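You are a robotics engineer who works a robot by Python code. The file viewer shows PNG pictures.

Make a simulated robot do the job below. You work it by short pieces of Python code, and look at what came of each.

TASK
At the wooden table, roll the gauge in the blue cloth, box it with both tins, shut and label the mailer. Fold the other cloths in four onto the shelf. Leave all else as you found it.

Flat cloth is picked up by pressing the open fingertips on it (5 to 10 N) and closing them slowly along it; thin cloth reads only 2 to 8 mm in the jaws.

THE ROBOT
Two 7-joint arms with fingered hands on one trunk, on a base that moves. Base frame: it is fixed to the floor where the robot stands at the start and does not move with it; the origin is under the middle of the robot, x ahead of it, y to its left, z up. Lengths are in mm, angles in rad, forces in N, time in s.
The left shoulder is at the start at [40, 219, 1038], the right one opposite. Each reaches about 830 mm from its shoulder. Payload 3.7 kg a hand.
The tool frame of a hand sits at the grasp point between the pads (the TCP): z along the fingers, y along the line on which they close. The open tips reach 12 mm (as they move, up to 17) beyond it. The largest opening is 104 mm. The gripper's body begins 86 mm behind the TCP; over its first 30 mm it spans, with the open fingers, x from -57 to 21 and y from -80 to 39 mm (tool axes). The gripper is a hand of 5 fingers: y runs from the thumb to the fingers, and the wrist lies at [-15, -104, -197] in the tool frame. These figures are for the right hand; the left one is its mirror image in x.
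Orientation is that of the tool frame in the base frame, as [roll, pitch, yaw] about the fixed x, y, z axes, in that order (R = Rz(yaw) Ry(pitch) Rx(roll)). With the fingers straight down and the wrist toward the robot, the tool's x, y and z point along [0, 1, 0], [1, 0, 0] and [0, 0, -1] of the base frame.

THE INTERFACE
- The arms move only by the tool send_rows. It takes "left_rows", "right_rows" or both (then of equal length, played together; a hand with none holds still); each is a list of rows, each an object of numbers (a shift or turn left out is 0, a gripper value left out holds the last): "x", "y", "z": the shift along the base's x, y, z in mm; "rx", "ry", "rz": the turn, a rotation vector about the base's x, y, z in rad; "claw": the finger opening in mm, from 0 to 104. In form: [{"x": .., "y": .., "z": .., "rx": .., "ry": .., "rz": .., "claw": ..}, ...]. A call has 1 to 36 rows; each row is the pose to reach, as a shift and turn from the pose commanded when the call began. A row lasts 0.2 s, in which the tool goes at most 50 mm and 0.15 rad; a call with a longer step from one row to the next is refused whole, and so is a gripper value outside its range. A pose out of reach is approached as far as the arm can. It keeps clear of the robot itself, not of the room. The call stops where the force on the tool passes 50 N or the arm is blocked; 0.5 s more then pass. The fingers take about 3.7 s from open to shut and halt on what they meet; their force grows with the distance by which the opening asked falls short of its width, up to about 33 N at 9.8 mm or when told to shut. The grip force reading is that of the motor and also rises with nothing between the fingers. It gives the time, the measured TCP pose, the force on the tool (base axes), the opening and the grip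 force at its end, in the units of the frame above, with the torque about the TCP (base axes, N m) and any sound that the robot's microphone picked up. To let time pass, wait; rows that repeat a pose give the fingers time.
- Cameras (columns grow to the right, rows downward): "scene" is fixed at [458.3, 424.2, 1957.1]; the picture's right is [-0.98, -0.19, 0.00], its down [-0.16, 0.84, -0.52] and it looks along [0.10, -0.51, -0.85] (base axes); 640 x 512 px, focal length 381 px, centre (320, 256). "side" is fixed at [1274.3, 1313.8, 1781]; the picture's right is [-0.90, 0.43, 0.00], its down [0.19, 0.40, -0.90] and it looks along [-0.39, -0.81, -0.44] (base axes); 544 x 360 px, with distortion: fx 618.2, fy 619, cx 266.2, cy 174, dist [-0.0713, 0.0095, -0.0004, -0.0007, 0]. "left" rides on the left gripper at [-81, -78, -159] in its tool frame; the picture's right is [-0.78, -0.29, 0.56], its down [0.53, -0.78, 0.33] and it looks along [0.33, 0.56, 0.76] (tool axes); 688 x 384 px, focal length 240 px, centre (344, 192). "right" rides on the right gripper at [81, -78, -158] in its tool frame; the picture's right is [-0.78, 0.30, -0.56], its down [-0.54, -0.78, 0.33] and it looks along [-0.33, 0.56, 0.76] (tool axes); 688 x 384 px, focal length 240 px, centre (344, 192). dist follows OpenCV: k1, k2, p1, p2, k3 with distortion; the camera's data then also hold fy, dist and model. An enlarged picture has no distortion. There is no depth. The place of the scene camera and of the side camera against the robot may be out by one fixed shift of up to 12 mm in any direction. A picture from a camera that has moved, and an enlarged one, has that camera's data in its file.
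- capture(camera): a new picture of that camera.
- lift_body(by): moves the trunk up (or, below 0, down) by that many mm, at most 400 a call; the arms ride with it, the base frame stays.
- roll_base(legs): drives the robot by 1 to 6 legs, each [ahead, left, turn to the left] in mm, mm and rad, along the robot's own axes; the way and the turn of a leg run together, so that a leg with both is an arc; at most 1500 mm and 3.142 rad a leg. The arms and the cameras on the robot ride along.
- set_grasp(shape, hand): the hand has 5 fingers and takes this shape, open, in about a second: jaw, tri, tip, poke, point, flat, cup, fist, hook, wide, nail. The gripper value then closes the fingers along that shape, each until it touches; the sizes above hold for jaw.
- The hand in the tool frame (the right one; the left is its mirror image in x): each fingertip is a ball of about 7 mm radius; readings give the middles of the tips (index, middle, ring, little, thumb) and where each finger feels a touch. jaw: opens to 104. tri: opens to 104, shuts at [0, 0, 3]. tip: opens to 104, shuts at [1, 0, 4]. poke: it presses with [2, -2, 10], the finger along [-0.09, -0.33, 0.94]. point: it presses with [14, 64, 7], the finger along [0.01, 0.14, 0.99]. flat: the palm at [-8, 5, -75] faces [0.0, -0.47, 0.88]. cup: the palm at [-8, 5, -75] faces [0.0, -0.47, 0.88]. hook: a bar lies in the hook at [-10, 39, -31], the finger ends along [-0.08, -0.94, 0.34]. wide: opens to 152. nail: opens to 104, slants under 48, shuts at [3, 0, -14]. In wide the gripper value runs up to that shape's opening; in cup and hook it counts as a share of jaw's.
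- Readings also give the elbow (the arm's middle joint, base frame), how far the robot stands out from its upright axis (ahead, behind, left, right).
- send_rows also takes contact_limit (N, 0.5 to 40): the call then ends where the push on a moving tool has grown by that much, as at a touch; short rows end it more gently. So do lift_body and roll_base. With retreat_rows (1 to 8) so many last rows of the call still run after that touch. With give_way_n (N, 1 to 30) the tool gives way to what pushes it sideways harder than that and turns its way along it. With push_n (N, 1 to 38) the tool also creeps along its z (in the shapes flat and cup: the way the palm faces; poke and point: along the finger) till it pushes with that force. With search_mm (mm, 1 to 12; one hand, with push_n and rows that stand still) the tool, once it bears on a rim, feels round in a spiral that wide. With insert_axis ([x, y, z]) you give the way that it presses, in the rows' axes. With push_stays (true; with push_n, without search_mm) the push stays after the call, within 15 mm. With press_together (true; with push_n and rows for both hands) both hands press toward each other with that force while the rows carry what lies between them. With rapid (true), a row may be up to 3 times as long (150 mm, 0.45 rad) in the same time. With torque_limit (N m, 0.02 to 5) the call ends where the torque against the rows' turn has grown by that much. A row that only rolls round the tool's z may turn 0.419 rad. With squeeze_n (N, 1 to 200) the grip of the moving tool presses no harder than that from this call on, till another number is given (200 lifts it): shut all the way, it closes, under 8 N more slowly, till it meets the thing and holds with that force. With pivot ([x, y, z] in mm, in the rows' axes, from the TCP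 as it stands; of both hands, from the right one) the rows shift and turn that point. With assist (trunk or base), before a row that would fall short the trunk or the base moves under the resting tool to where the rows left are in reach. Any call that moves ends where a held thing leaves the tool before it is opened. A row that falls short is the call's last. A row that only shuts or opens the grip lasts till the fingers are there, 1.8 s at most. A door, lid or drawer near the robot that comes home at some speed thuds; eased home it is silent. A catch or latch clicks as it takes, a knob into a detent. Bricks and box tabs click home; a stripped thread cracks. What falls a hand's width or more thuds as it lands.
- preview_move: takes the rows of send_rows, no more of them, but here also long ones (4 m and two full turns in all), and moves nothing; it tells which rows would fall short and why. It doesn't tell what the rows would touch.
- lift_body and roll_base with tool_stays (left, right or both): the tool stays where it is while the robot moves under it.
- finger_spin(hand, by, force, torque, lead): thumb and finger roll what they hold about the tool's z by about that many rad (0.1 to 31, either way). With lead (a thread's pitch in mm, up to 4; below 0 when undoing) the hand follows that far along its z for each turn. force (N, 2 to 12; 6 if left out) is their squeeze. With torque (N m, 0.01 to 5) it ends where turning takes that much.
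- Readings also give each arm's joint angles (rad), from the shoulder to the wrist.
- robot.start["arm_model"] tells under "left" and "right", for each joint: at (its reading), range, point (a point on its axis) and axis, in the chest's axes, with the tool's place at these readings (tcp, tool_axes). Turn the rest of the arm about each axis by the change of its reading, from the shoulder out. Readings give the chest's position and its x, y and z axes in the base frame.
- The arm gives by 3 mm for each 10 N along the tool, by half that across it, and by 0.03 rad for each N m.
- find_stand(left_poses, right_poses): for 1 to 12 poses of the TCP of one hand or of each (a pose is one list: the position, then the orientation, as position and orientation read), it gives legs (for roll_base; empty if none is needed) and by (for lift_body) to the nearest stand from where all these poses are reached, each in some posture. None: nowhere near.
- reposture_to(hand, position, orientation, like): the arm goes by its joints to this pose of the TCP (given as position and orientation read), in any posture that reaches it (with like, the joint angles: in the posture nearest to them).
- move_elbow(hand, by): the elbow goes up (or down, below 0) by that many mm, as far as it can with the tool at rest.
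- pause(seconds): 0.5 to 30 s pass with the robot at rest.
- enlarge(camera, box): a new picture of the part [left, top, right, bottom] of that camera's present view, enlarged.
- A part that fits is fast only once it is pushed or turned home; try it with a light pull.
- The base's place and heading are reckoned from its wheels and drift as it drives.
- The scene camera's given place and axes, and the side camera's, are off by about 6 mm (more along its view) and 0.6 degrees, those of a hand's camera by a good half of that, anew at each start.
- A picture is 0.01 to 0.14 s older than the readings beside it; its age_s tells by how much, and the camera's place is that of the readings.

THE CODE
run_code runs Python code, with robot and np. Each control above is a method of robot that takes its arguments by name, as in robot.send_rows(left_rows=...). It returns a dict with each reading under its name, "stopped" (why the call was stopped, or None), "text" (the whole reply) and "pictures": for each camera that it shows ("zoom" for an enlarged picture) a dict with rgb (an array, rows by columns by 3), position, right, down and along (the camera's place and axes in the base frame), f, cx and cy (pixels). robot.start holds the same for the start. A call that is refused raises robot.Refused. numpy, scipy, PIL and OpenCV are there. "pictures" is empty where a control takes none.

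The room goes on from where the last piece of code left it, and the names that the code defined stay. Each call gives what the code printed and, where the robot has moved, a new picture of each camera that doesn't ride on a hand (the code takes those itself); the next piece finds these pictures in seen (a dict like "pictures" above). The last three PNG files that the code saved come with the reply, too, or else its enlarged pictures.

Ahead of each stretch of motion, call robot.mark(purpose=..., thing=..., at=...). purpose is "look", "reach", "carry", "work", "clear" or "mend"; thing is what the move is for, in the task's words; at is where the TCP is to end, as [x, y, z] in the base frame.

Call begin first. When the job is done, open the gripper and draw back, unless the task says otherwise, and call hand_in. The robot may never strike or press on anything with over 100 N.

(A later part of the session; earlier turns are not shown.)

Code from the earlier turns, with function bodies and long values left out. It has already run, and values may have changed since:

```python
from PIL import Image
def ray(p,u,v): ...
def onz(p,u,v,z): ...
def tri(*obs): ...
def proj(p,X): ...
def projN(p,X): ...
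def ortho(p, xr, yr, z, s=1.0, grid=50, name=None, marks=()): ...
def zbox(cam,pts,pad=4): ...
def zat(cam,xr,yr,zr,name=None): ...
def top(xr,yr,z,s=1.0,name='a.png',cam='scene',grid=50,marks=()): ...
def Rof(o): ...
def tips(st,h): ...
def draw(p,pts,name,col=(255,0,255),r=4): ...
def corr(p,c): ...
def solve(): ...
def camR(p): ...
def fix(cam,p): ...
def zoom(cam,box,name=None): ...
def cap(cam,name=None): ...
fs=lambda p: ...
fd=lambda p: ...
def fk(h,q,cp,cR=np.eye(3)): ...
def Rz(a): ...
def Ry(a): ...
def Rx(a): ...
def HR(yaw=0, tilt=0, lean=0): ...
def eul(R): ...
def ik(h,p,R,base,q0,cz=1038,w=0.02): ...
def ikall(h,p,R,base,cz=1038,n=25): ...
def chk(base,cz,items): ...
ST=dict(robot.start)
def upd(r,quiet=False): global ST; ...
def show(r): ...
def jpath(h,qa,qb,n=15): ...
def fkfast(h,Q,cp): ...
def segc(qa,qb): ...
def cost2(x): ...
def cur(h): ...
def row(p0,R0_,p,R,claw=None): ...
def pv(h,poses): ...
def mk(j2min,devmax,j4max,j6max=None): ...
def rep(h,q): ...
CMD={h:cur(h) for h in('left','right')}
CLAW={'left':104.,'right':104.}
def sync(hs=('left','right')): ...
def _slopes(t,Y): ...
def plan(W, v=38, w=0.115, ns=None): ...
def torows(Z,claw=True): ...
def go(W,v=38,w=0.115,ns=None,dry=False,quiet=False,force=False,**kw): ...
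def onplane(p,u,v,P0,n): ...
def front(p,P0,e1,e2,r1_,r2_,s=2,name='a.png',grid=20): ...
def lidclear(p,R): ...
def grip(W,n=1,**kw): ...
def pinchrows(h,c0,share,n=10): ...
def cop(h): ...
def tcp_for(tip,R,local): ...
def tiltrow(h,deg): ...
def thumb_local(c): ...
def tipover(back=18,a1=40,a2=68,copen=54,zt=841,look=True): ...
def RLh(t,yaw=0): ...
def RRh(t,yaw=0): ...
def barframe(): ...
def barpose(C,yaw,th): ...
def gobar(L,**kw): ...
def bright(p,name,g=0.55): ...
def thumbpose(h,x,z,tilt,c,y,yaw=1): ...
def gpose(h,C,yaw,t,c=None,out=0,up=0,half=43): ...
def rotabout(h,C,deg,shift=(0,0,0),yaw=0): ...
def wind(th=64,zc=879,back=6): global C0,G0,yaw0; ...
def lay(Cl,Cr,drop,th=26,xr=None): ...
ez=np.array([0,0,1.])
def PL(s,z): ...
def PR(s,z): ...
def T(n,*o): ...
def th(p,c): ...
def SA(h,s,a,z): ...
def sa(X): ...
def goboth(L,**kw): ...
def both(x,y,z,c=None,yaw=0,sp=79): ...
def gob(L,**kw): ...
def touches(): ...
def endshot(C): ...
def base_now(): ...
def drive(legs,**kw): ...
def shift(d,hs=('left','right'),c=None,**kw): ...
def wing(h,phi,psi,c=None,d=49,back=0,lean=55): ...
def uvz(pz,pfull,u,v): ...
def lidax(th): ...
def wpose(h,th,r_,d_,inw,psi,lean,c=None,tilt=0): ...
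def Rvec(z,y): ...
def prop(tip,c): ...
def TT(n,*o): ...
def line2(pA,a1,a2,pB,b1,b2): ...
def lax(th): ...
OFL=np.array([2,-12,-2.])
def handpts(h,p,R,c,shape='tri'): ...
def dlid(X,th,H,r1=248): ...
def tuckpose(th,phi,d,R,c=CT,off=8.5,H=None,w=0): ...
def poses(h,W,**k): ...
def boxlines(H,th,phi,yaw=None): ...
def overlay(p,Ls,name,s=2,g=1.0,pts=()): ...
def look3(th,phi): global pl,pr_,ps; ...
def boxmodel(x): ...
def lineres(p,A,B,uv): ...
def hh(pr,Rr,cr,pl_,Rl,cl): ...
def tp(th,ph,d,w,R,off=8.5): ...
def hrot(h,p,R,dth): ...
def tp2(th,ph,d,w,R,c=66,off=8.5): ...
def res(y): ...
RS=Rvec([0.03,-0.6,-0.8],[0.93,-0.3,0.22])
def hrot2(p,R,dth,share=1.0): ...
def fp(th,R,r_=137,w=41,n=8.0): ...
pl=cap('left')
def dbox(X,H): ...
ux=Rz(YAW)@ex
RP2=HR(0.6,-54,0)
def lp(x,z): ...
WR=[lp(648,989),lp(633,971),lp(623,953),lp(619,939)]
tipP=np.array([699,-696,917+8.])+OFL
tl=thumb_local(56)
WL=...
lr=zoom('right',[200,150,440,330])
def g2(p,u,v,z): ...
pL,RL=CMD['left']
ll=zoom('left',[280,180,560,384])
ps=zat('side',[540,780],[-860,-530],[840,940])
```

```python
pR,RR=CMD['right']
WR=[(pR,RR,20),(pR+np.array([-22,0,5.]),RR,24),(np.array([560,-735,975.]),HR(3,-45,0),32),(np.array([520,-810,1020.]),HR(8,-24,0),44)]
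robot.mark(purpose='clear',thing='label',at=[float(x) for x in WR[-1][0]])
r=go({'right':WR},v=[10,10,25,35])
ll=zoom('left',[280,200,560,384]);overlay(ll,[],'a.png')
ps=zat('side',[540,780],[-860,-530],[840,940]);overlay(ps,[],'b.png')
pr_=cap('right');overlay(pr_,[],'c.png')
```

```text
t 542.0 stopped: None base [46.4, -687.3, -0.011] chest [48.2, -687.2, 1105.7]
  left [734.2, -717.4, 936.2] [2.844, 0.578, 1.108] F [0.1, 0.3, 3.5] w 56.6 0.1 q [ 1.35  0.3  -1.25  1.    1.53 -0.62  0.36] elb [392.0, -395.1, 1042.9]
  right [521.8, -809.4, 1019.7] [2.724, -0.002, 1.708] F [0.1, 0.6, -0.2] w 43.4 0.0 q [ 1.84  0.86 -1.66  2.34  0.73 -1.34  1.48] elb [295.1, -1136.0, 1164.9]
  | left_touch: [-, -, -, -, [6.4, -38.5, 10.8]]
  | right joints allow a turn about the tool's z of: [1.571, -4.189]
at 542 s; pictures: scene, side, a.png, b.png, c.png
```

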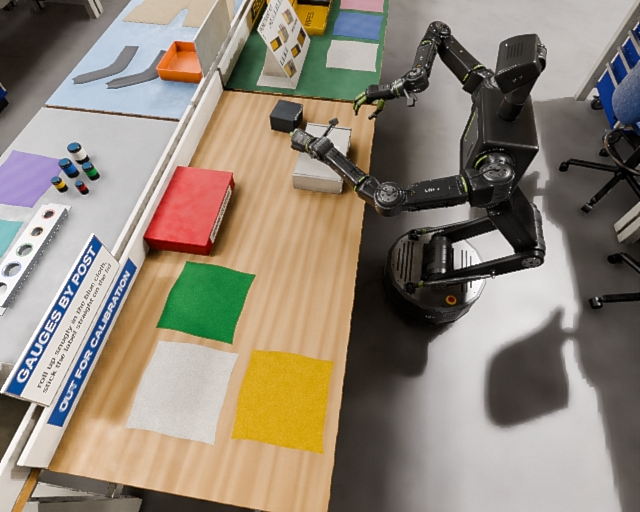

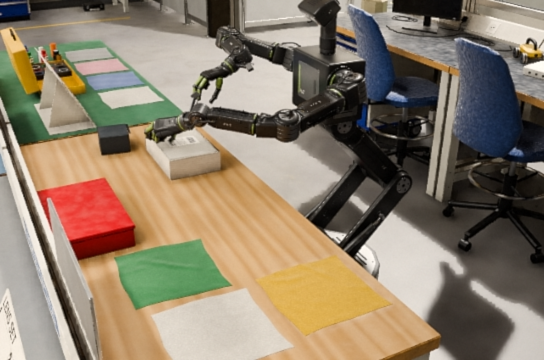

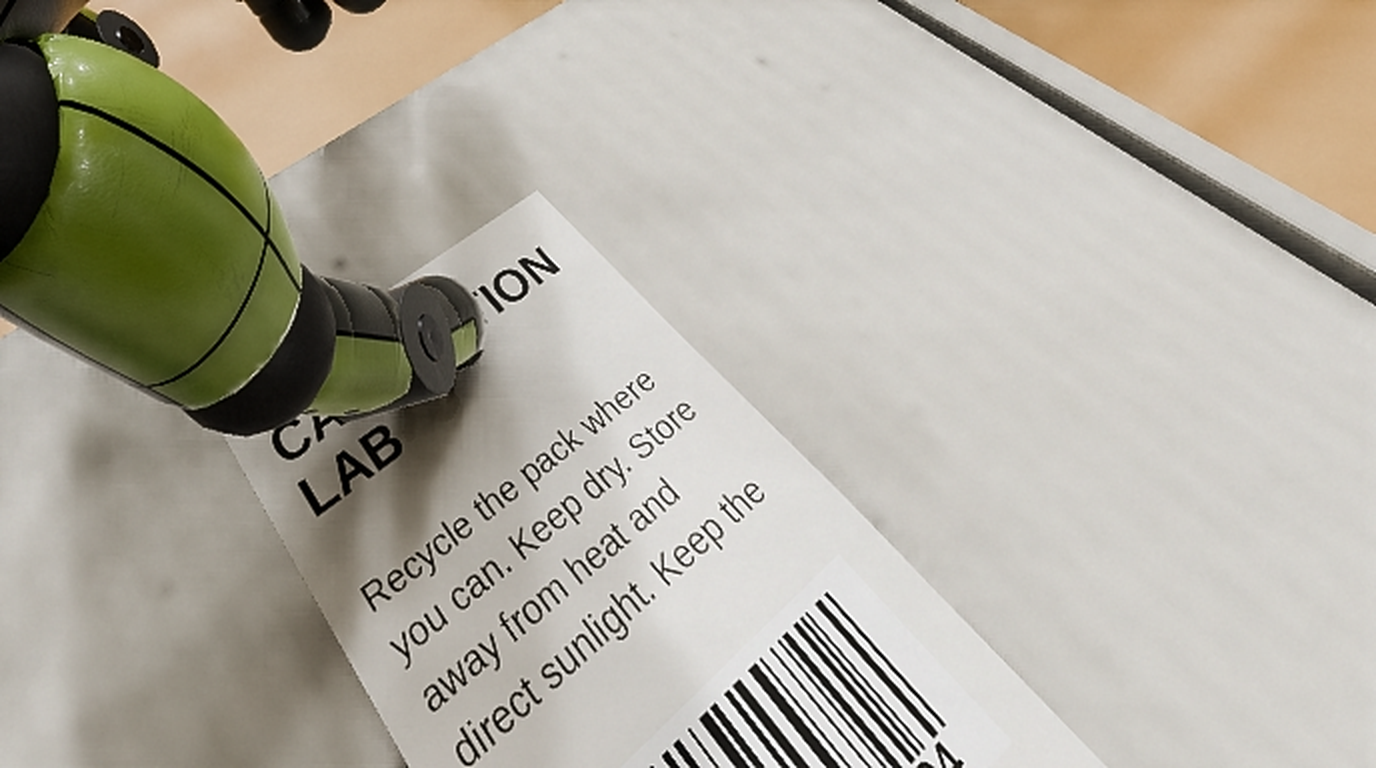

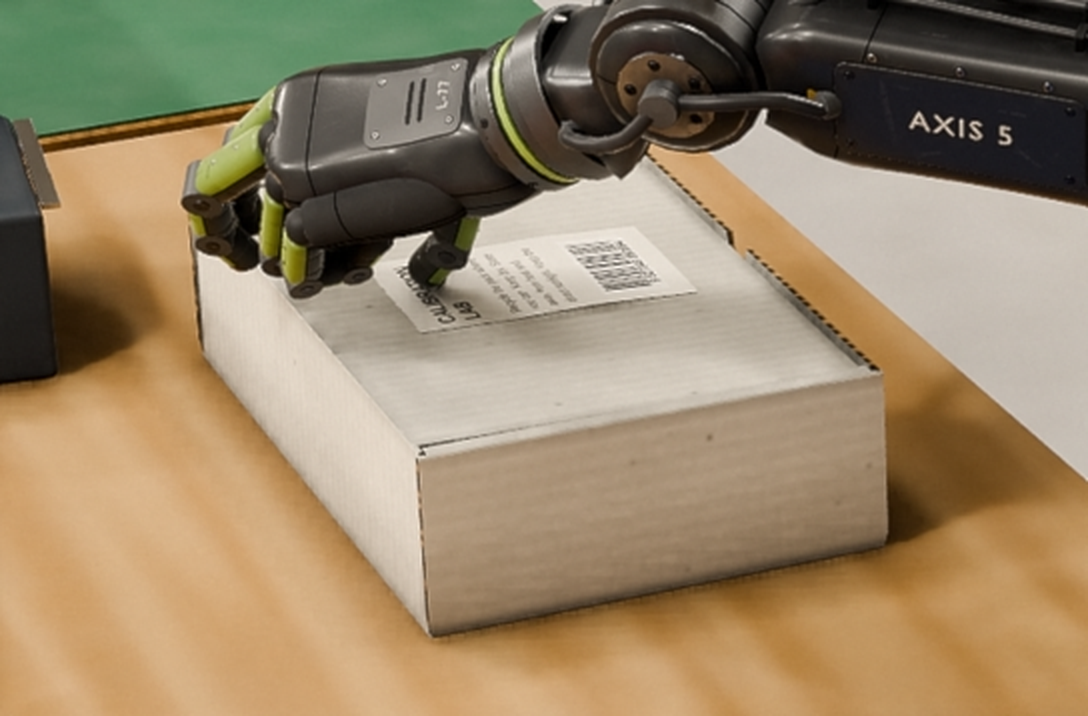

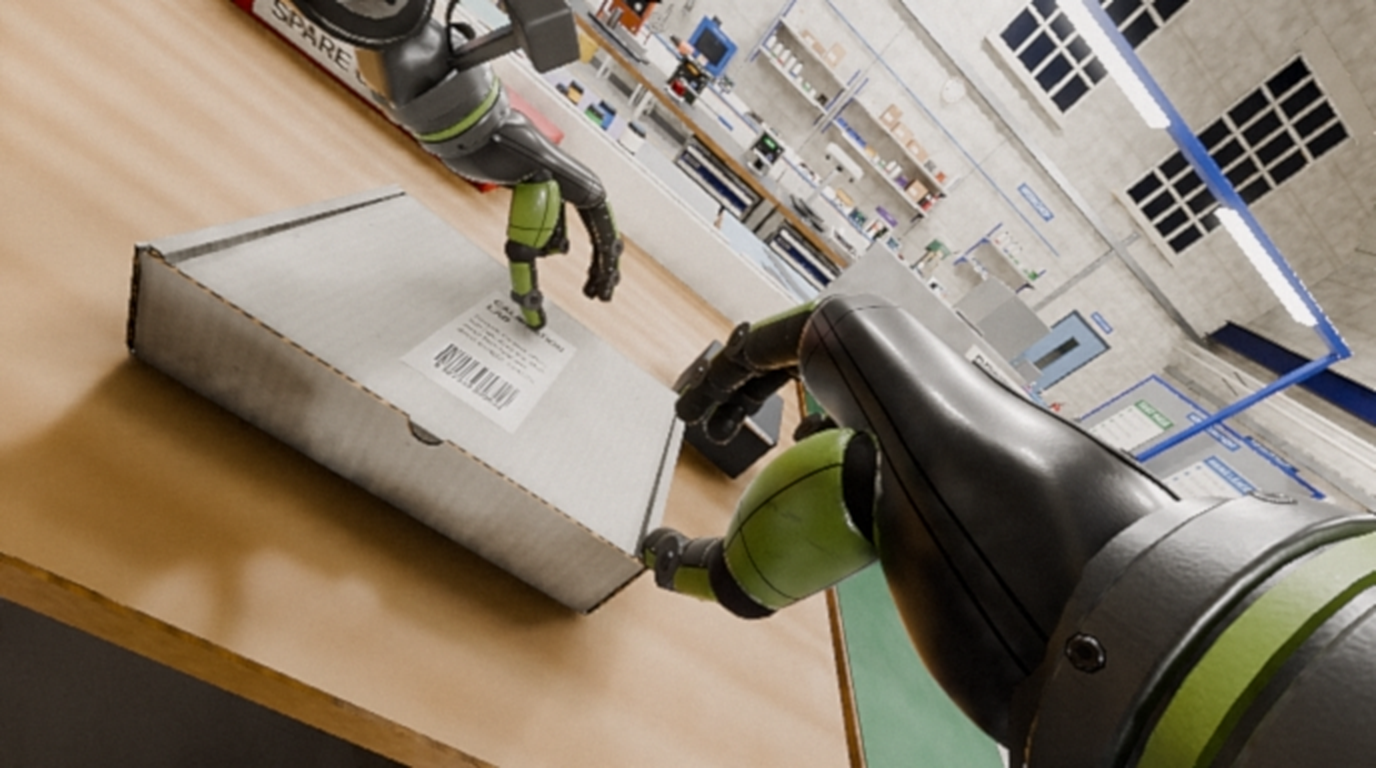

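```python
pL,RL=CMD['left']
robot.mark(purpose='work',thing='label',at=[float(x) for x in pL-ux*78-ez*6])
def P_(dx,dz): return (pL-ux*dx+ez*dz,RL,None)
r=go({'left':[P_(0,-4),P_(4,8),P_(36,7),P_(38,-5)]},ns=[2,1,2,3])
print(tips(ST,'left').round())
r=go({'left':[P_(42,7),P_(76,6),P_(78,-6)]},ns=[1,2,3])
print(tips(ST,'left').round())
pr_=zoom('right',[60,80,360,320]);overlay(pr_,[],'a.png')
```

```text
t 544.1 stopped: None base [46.4, -687.2, -0.011] chest [47.7, -686.9, 1105.8]
  left [695.4, -718.3, 933.6] [2.842, 0.58, 1.106] F [0.0, 1.0, 5.8] w 54.9 0.0 q [ 1.33  0.41 -1.3   1.25  1.36 -0.6   0.62] elb [380.1, -362.1, 1039.0]
  right [521.3, -809.6, 1020.1] [2.723, -0.002, 1.708] F [-0.4, 0.4, -0.4] w 43.4 0.0 q [ 1.84  0.86 -1.66  2.34  0.73 -1.33  1.48] elb [293.9, -1136.9, 1163.9]
  | left_touch: [-, -, -, -, [4.0, -37.4, 10.8]]
  | left joints allow a turn about the tool's z of: [0.0, -1.745]
[[ 724. -736.  944.]
 [ 732. -724.  934.]
 [ 697. -664.  963.]
 [ 700. -652.  961.]
 [ 664. -711.  924.]]
t 545.8 stopped: None base [46.4, -687.2, -0.011] chest [47.5, -686.8, 1106.1]
  left [655.6, -719.6, 932.8] [2.844, 0.579, 1.106] F [-0.3, 1.6, 6.6] w 55.4 0.1 q [ 1.32  0.5  -1.34  1.46  1.19 -0.6   0.85] elb [368.9, -335.9, 1039.1]
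  right [521.2, -809.4, 1020.2] [2.723, -0.002, 1.708] F [0.3, 0.4, -0.8] w 43.4 0.2 q [ 1.84  0.86 -1.66  2.34  0.73 -1.33  1.48] elb [294.0, -1137.0, 1165.1]
  | left_touch: [-, -, -, -, [4.2, -38.4, 11.8]]
  | left joints allow a turn about the tool's z of: [0.175, -2.094]
[[ 684. -737.  943.]
 [ 692. -725.  933.]
 [ 657. -665.  962.]
 [ 660. -653.  961.]
 [ 622. -713.  923.]]
at 546 s; pictures: scene, side, a.png
```

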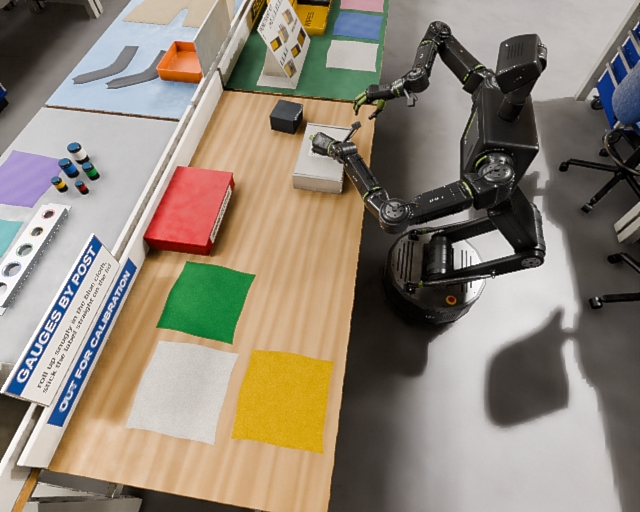

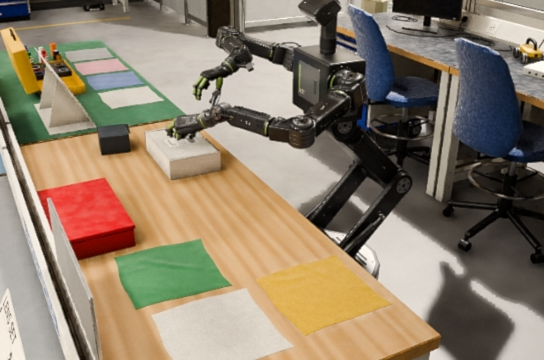

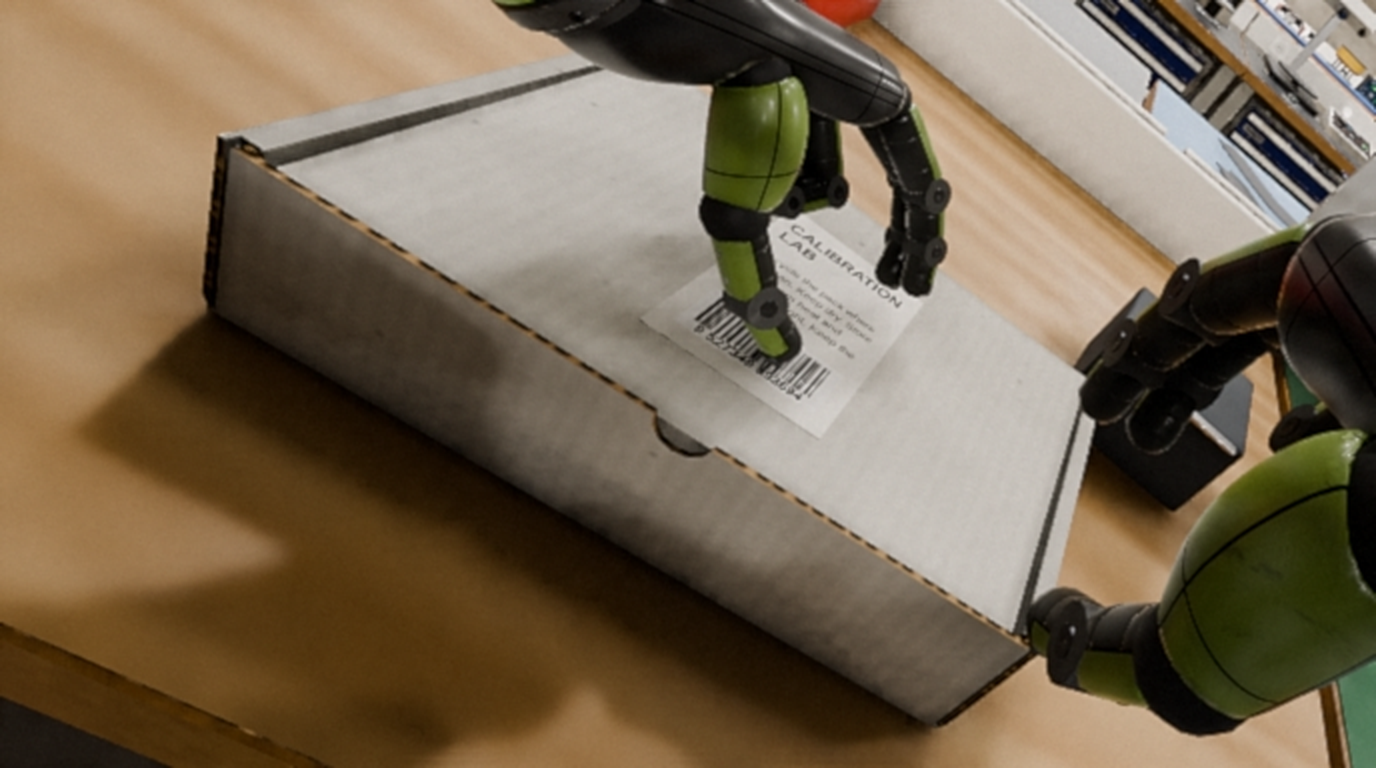

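```python
pL,RL=CMD['left']
WL=[(pL+np.array([-4,14,32.]),RL,None),(np.array([630,-620,1005.]),HR(-16,-6,20),None),(np.array([600,-545,1010.]),HR(-10,0,3),None)]
pR,RR=CMD['right']
WR=[(pR+np.array([8,-3,0.]),HR(8,-19,0),None),(np.array([570,-825,1014.]),HR(9,-8,0),None),(np.array([600,-830,1010.]),HR(9,0,-3),None)]
print([hh(a[0],a[1],44,b[0],b[1],56) for a,b in zip(WR,WL)])
robot.mark(purpose='clear',thing='mailer',at=[float(x) for x in WL[-1][0]])
r=go({'left':WL,'right':WR})
pg=top([420,1080],[-200,420],841,1.6,'a.png',grid=50)
psf=top([920,1260],[-570,-140],909,2.2,'b.png',grid=50)
ps=zat('side',[540,780],[-860,-530],[840,940]);overlay(ps,[],'c.png')
```

```text
[(118, 6, 16), (115, 16, 16), (120, 16, 16)]
t 548.2 stopped: None base [46.4, -687.3, -0.011] chest [48.7, -686.7, 1104.5]
  left [599.7, -544.7, 1008.5] [3.138, 0.05, 1.394] F [-0.2, -0.2, -0.3] w 55.4 0.1 q [ 1.72  0.76 -1.44  1.75  1.26 -1.31  0.88] elb [332.2, -266.8, 1143.0]
  right [601.4, -829.5, 1010.2] [-3.142, -0.049, 1.731] F [-0.7, 0.6, -0.4] w 43.4 0.1 q [ 1.84  0.72 -1.61  1.71  1.33 -1.22  0.91] elb [324.1, -1103.0, 1172.9]
  | left joints allow a turn about the tool's z of: [2.094, -2.269]
  | right joints allow a turn about the tool's z of: [2.269, -2.094]
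at 548 s; pictures: scene, side, a.png, b.png, c.png
```

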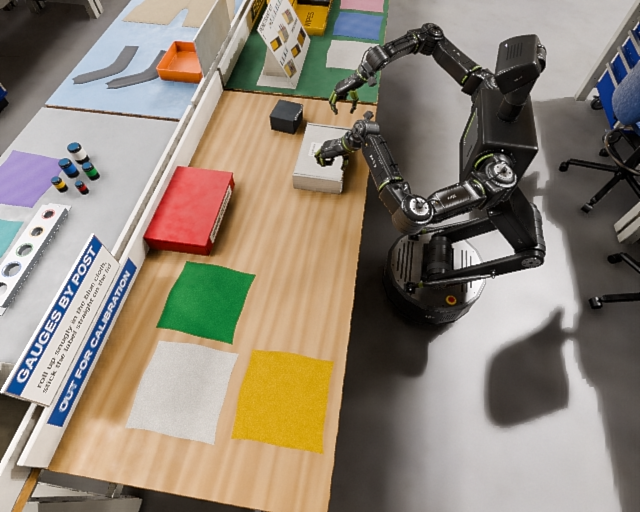

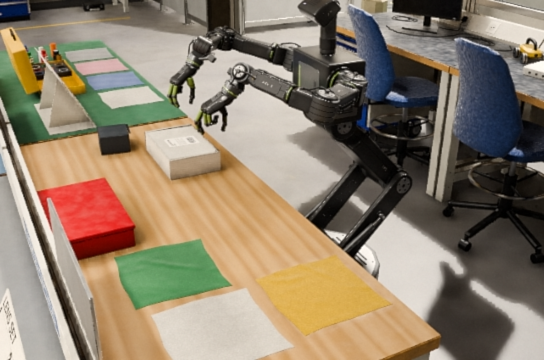

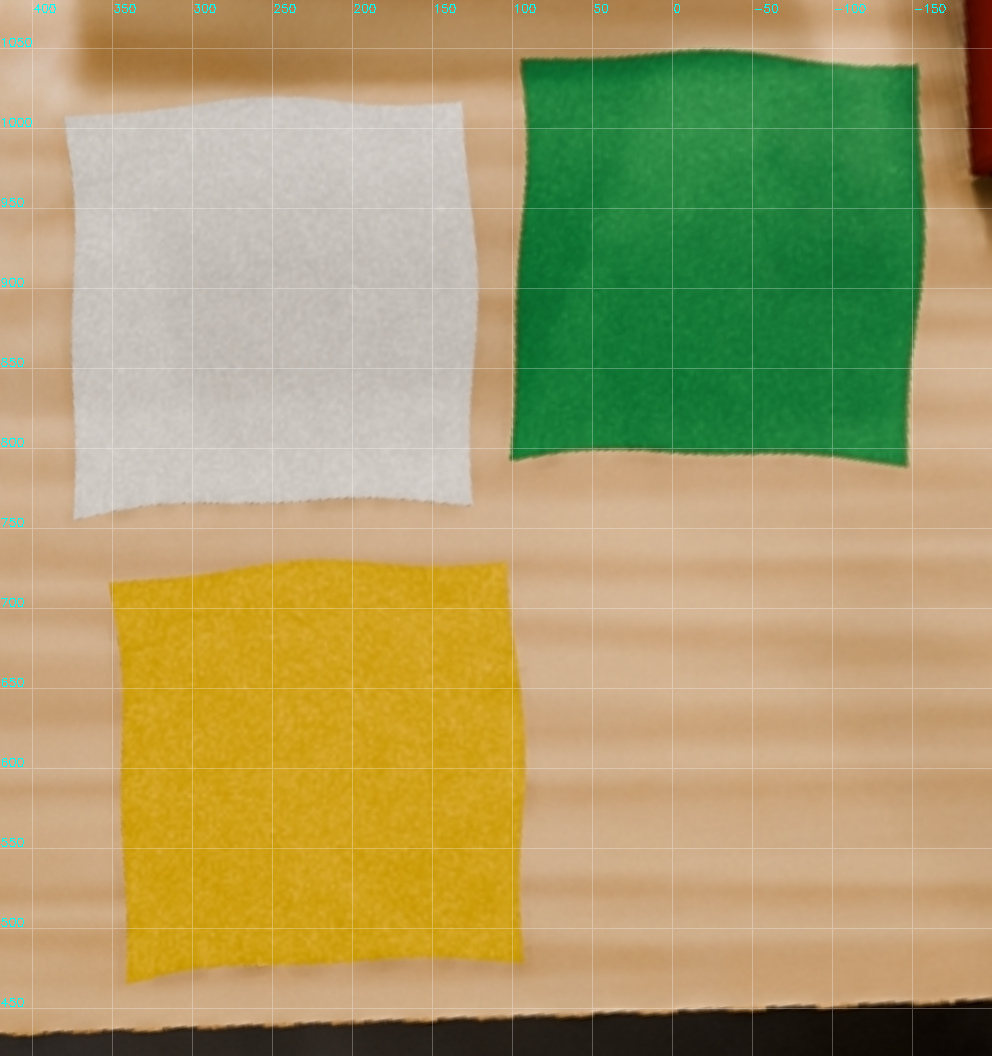

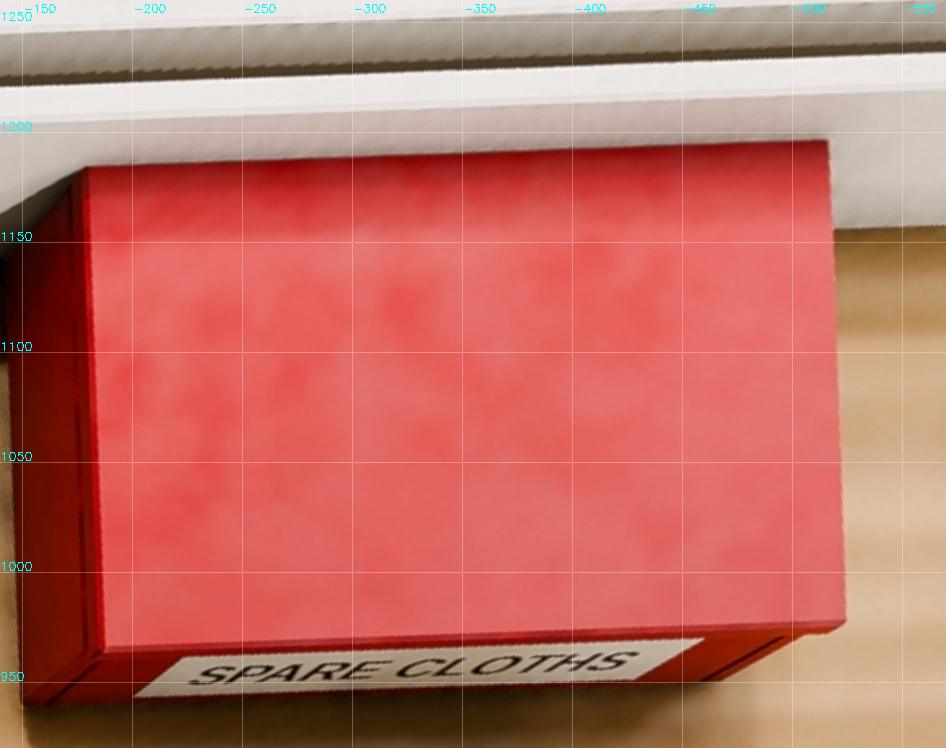

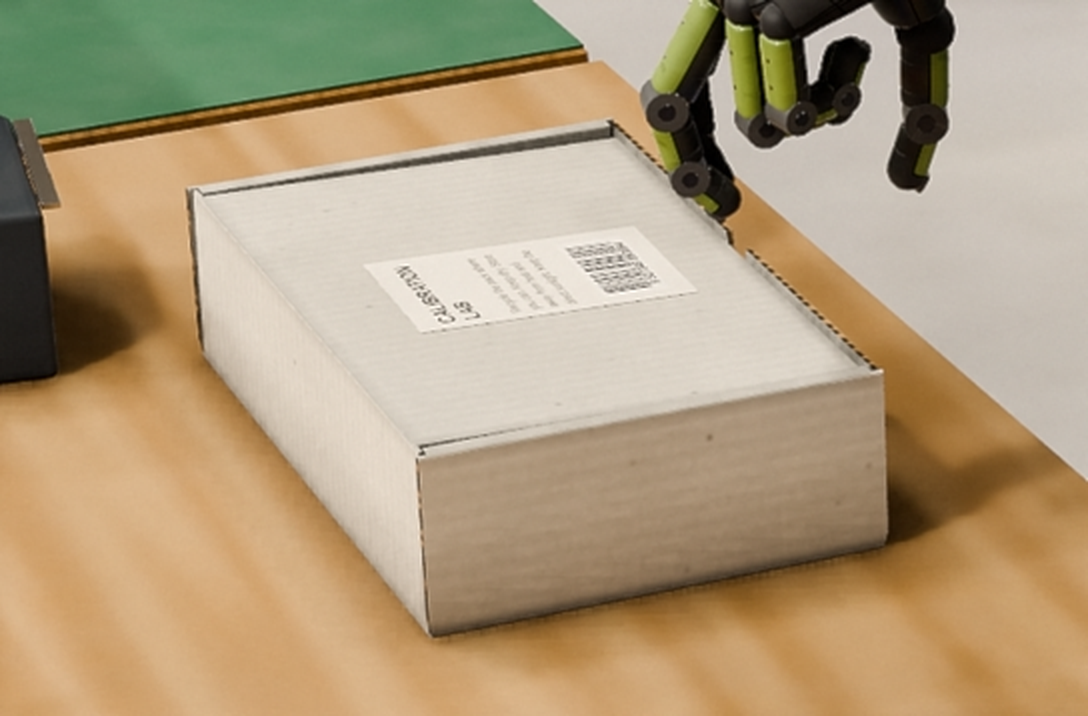

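```python
qL=np.array(ST['left_joint angles']);qR=np.array(ST['right_joint angles'])
def chk2(base,items,cz=1107):
    print('base',base)
    for nm,h,p,R in items:
        q,e,pts,m=ik(h,np.array(p,float),R,base,qL if h=='left' else qR,cz)
        print('  %-10s %-5s err %.0f m %.2f'%(nm,h,e,m),q,'elb',pts[3].round(),'wr',pts[5].round())
items=[('pinch1','left',(921,62,850),HR(-14,0,0)),('pinch1','right',(915,-120,850),HR(14,0,0)),
('lay1','left',(805,62,865),HR(-14,-55,0)),('lay1','right',(800,-120,865),HR(14,-55,0)),
('pinch2','right',(840,-28,850),HR(90,0,0)),('pinch2','left',(840,-28,850),HR(-90,0,0)),('lift2','right',(850,-60,1040),HR(70,-10,0)),
('shelf hi','right',(1125,-435,1015),HR(2,-50,0)),('shelf lo','right',(1025,-435,935),HR(2,-55,0)),('shelf hi','right',(1120,-270,1015),HR(2,-50,0))]
for b in[(255,-60,0),(265,-130,0)]: chk2(b,items)
```

```text
base (255, -60, 0)
  pinch1     left  err 0 m 0.81 [ 1.29  0.41 -1.24  1.14  0.95 -1.07  0.49] elb [ 583.  269. 1030.] wr [ 823.  102. 1047.]
  pinch1     right err 0 m 0.69 [ 1.31  0.29 -1.3   1.11  0.91 -1.08  0.61] elb [ 595. -350. 1035.] wr [ 817. -160. 1047.]
  lay1       left  err 0 m 0.54 [ 0.22  0.53 -0.59  1.97 -0.62 -0.52  1.13] elb [370. 312. 838.] wr [594. 130. 893.]
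  lay1       right err 0 m 0.56 [ 0.32  0.46 -0.78  1.95 -0.74 -0.67  1.21] elb [ 399. -405.  837.] wr [ 589. -188.  893.]
  pinch2     right err 0 m 0.48 [ 1.33  0.08 -1.19  0.74  1.69 -1.27 -1.03] elb [ 604. -284. 1039.] wr [ 855. -132. 1047.]
  pinch2     left  err 0 m 0.64 [ 1.3   0.24 -1.17  0.87  1.71 -1.31 -1.06] elb [ 598.  217. 1032.] wr [ 855.   76. 1047.]
  lift2      right err 0 m 0.72 [ 1.54  0.32 -1.1   1.1   1.7  -1.23 -0.48] elb [ 601. -360. 1108.] wr [ 817. -194. 1216.]
  shelf hi   right err 28 m 0.10 [ 1.5   0.33 -1.69  0.13  0.39  0.2   1.3 ] elb [ 599. -362. 1083.] wr [ 881. -440. 1060.]
  shelf lo   right err 0 m 0.92 [ 0.91  0.63 -0.63  0.95  0.46 -0.02  0.4 ] elb [ 511. -456.  959.] wr [ 804. -458.  963.]
  shelf hi   right err 0 m 0.20 [ 1.43  0.12 -1.    0.23  0.2  -0.06  0.8 ] elb [ 609. -298. 1076.] wr [ 902. -293. 1062.]
base (265, -130, 0)
  pinch1     left  err 0 m 0.95 [ 1.25  0.57 -1.19  1.22  1.02 -1.06  0.39] elb [ 569.  247. 1027.] wr [ 823.  102. 1047.]
  pinch1     right err 0 m 0.54 [ 1.35  0.14 -1.36  1.03  0.89 -1.09  0.72] elb [ 614. -371. 1043.] wr [ 817. -160. 1047.]
  lay1       left  err 0 m 0.51 [ 0.06  0.62 -0.35  2.   -0.42 -0.34  1.  ] elb [339. 268. 846.] wr [594. 130. 893.]
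  lay1       right err 0 m 0.63 [ 0.43  0.33 -0.98  1.89 -0.83 -0.84  1.26] elb [ 442. -436.  836.] wr [ 589. -188.  893.]
  pinch2     right err 0 m 0.30 [ 1.36 -0.1  -1.23  0.6   1.69 -1.21 -1.01] elb [ 612. -297. 1049.] wr [ 855. -132. 1047.]
  pinch2     left  err 0 m 0.66 [ 1.28  0.42 -1.16  1.    1.76 -1.35 -1.1 ] elb [ 591.  203. 1029.] wr [ 855.   76. 1047.]
  lift2      right err 0 m 0.58 [ 1.57  0.18 -1.16  1.06  1.66 -1.16 -0.39] elb [ 619. -387. 1117.] wr [ 817. -194. 1216.]
  shelf hi   right err 4 m 0.10 [ 1.48  0.24 -1.33  0.13 -0.16  0.14  1.49] elb [ 616. -404. 1084.] wr [ 904. -456. 1061.]
  shelf lo   right err 0 m 0.94 [ 0.8   0.53 -0.53  1.16 -0.14 -0.21  0.87] elb [ 516. -501.  928.] wr [ 804. -458.  963.]
  shelf hi   right err 0 m 0.43 [ 1.39  0.1  -1.08  0.46 -0.17 -0.28  1.25] elb [ 618. -363. 1060.] wr [ 902. -293. 1062.]
at 548 s; pictures: none, as the robot has not moved
```

```python
robot.mark(purpose='reach',thing='green cloth',at=[918,-28,880])
for h in('left','right'):
    upd(robot.set_grasp(shape='jaw',hand=h),quiet=True);CLAW[h]=104
def legto(x,y,hd=0.0):
    b=base_now();d=Rz(-np.degrees(b[2]))@np.array([x-b[0],y-b[1],0]);da=hd-b[2]
    return [[float(d[0]),float(d[1]),float(da)]]
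print(legto(272,-130,-0.011))
r=drive(legto(272,-130,-0.011))
print(CMD['left'][0].round(),CMD['right'][0].round())
lc=zat('scene',[740,960],[-330,80],[960,1100],'a.png');ls=zat('side',[740,960],[-330,80],[960,1100])
overlay(lc,[],'a.png',pts=np.vstack([tips(ST,h)[[0,1,4]] for h in('left','right')]))
overlay(ls,[],'b.png',pts=np.vstack([tips(ST,h)[[0,1,4]] for h in('left','right')]))
```

```text
[[219.45617496459357, 559.7478336446776, 0.0]]
t 553.6 stopped: None base [261.2, -115.6, 0.004] chest [266.8, -118.6, 1104.4]
  left [814.0, 34.0, 1009.6] [3.138, 0.049, 1.413] F [-0.1, -0.1, -0.2] w 98.0 0.1 q [ 1.72  0.76 -1.44  1.75  1.26 -1.31  0.88] elb [542.0, 307.7, 1143.1]
  right [821.5, -251.7, 1010.2] [3.14, -0.05, 1.751] F [-0.6, 1.1, -0.6] w 101.4 0.0 q [ 1.84  0.72 -1.61  1.72  1.33 -1.22  0.91] elb [549.0, -528.2, 1172.1]
[ 813.   35. 1010.] [ 817. -250. 1010.]
at 554 s; pictures: scene, side, a.png, b.png
```

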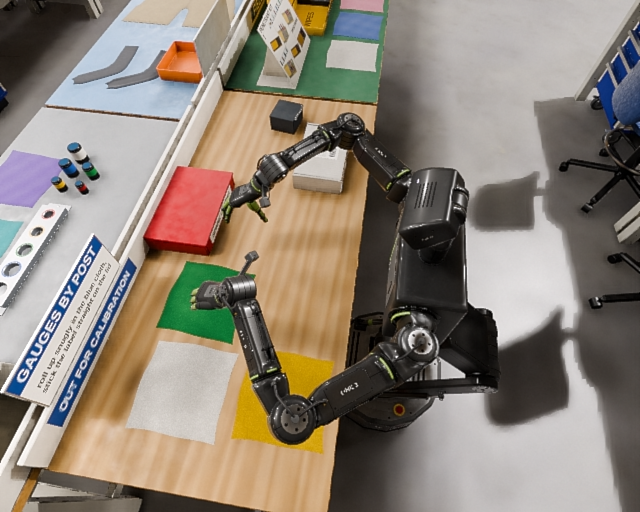

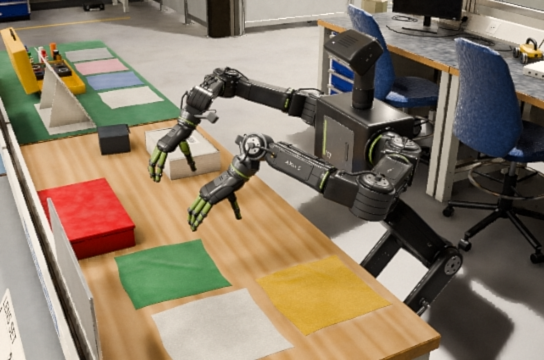

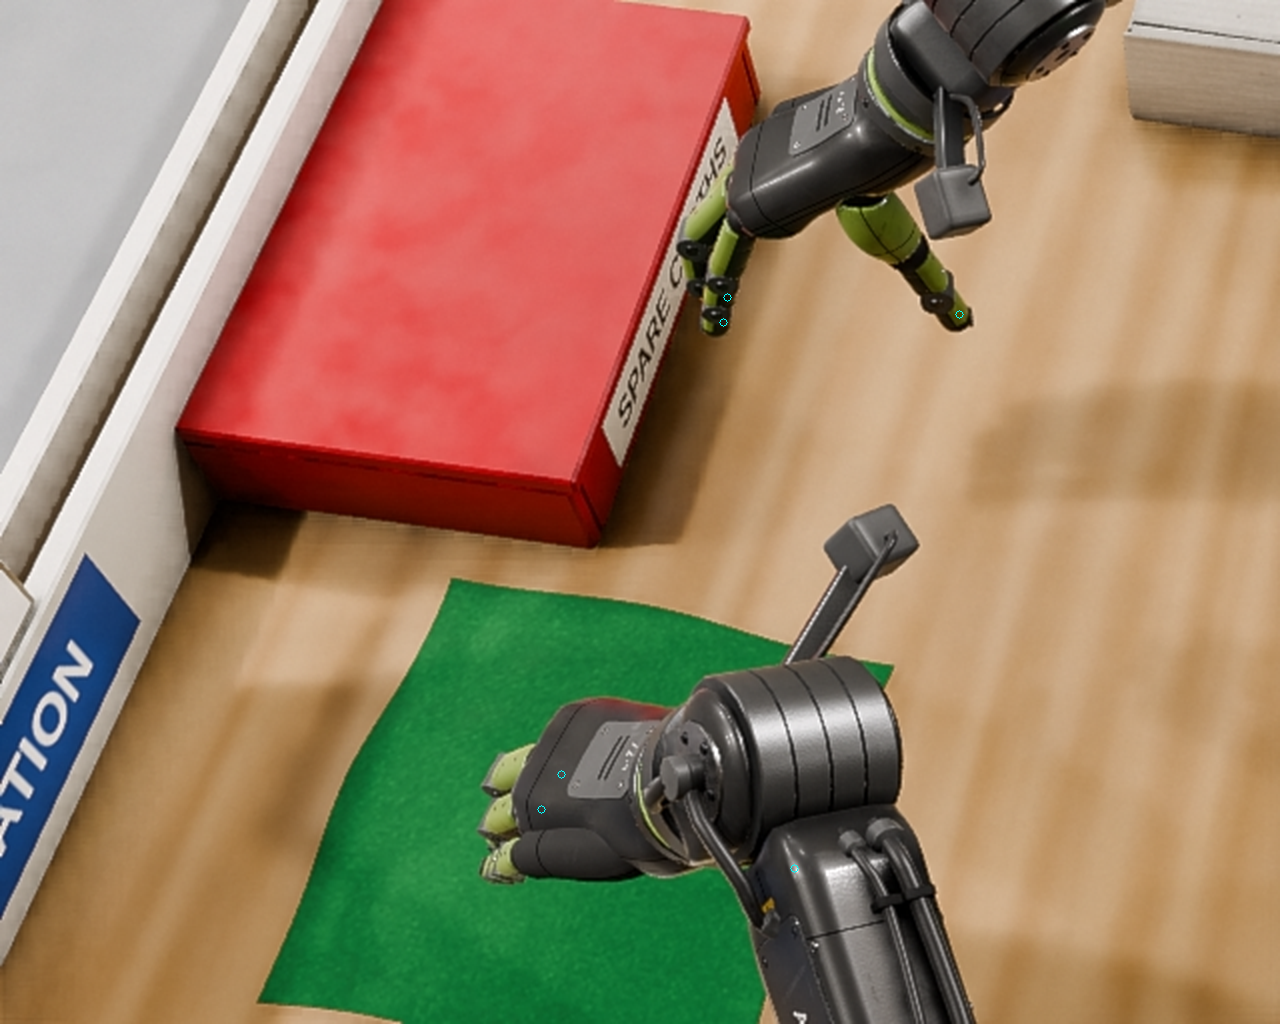

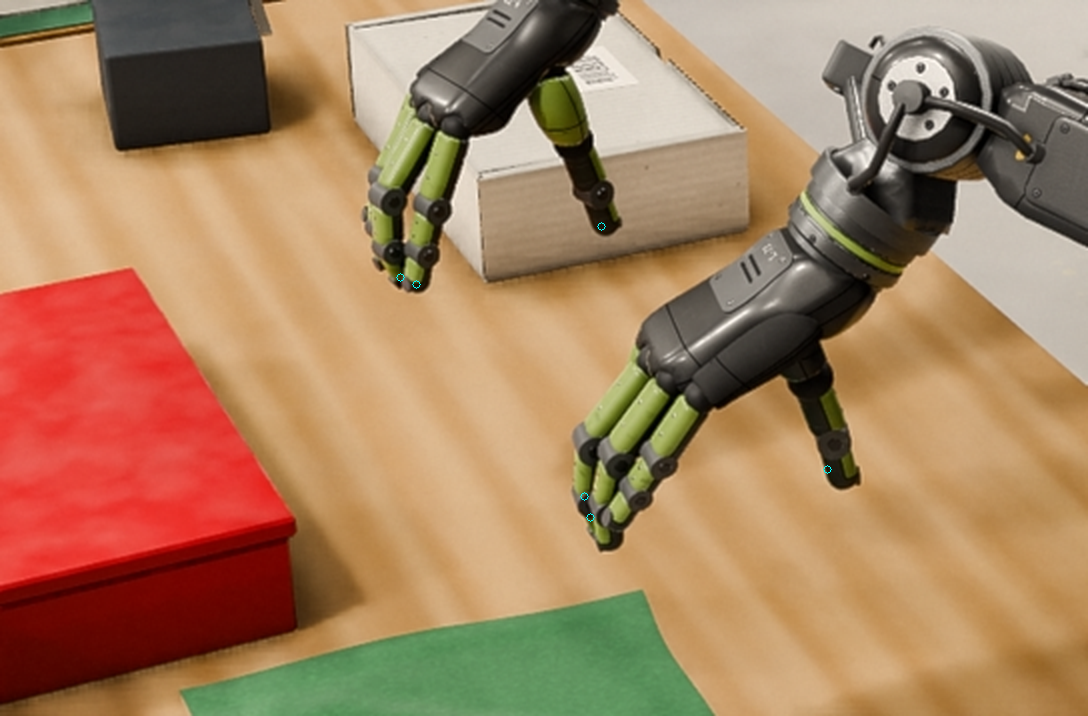

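```python
sync()
OF={'left':np.array([5.,-2,1]),'right':np.array([-1.,0,0])}
RC={'left':HR(-14,0.5,0),'right':HR(14,0.5,0)}
GP={'left':np.array([921,63,852.]),'right':np.array([915.5,-121,852.])}
W={h:[(GP[h]+OF[h]+np.array([-35,0 if h=='left' else -25,95.]),HR(-12 if h=='left' else 12,0.5,0),66),(GP[h]+OF[h]+ez*22,RC[h],40)] for h in GP}
print(hh(W['right'][1][0],RC['right'],40,W['left'][1][0],RC['left'],40))
robot.mark(purpose='reach',thing='green cloth',at=[float(x) for x in GP['right']])
r=go(W,ns=[7,5],squeeze_n=200)
def handpics(xr,yr,zr):
    global lc,ls,pl,pr_
    P=np.vstack([tips(ST,h)[[0,1,4]]-OF[h] for h in('left','right')])
    lc=zat('scene',xr,yr,zr);ls=zat('side',xr,yr,zr)
    overlay(lc,[],'a.png',pts=P);overlay(ls,[],'b.png',pts=P)
    pl=cap('left');pr_=cap('right')
handpics([780,1050],[-160,110],[840,900])
i1=ortho(pl,[760,1080],[-190,130],841,1.8,50);i2=ortho(pr_,[760,1080],[-190,130],841,1.8,50)
Image.fromarray(np.hstack([i1,i2])).save('c.png')
```

```text
(15, 16, 16)
t 557.4 stopped: None base [261.1, -115.5, 0.004] chest [267.8, -115.8, 1104.2]
  left [927.5, 62.2, 874.0] [-3.135, 0.004, 1.326] F [-0.4, 0.1, -0.4] w 40.0 0.0 q [ 1.48  0.56 -1.51  1.2   1.22 -0.96  0.48] elb [579.0, 258.1, 1081.0]
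  right [915.5, -119.4, 874.1] [-3.131, 0.001, 1.812] F [-0.6, 0.8, -0.2] w 38.6 0.0 q [ 1.58  0.2  -1.7   1.1   1.18 -0.99  0.83] elb [621.2, -376.1, 1104.9]
  | left joints allow a turn about the tool's z of: [0.873, -1.571]
  | right joints allow a turn about the tool's z of: [1.047, -1.047]
at 557 s; pictures: scene, side, a.png, b.png, c.png
```

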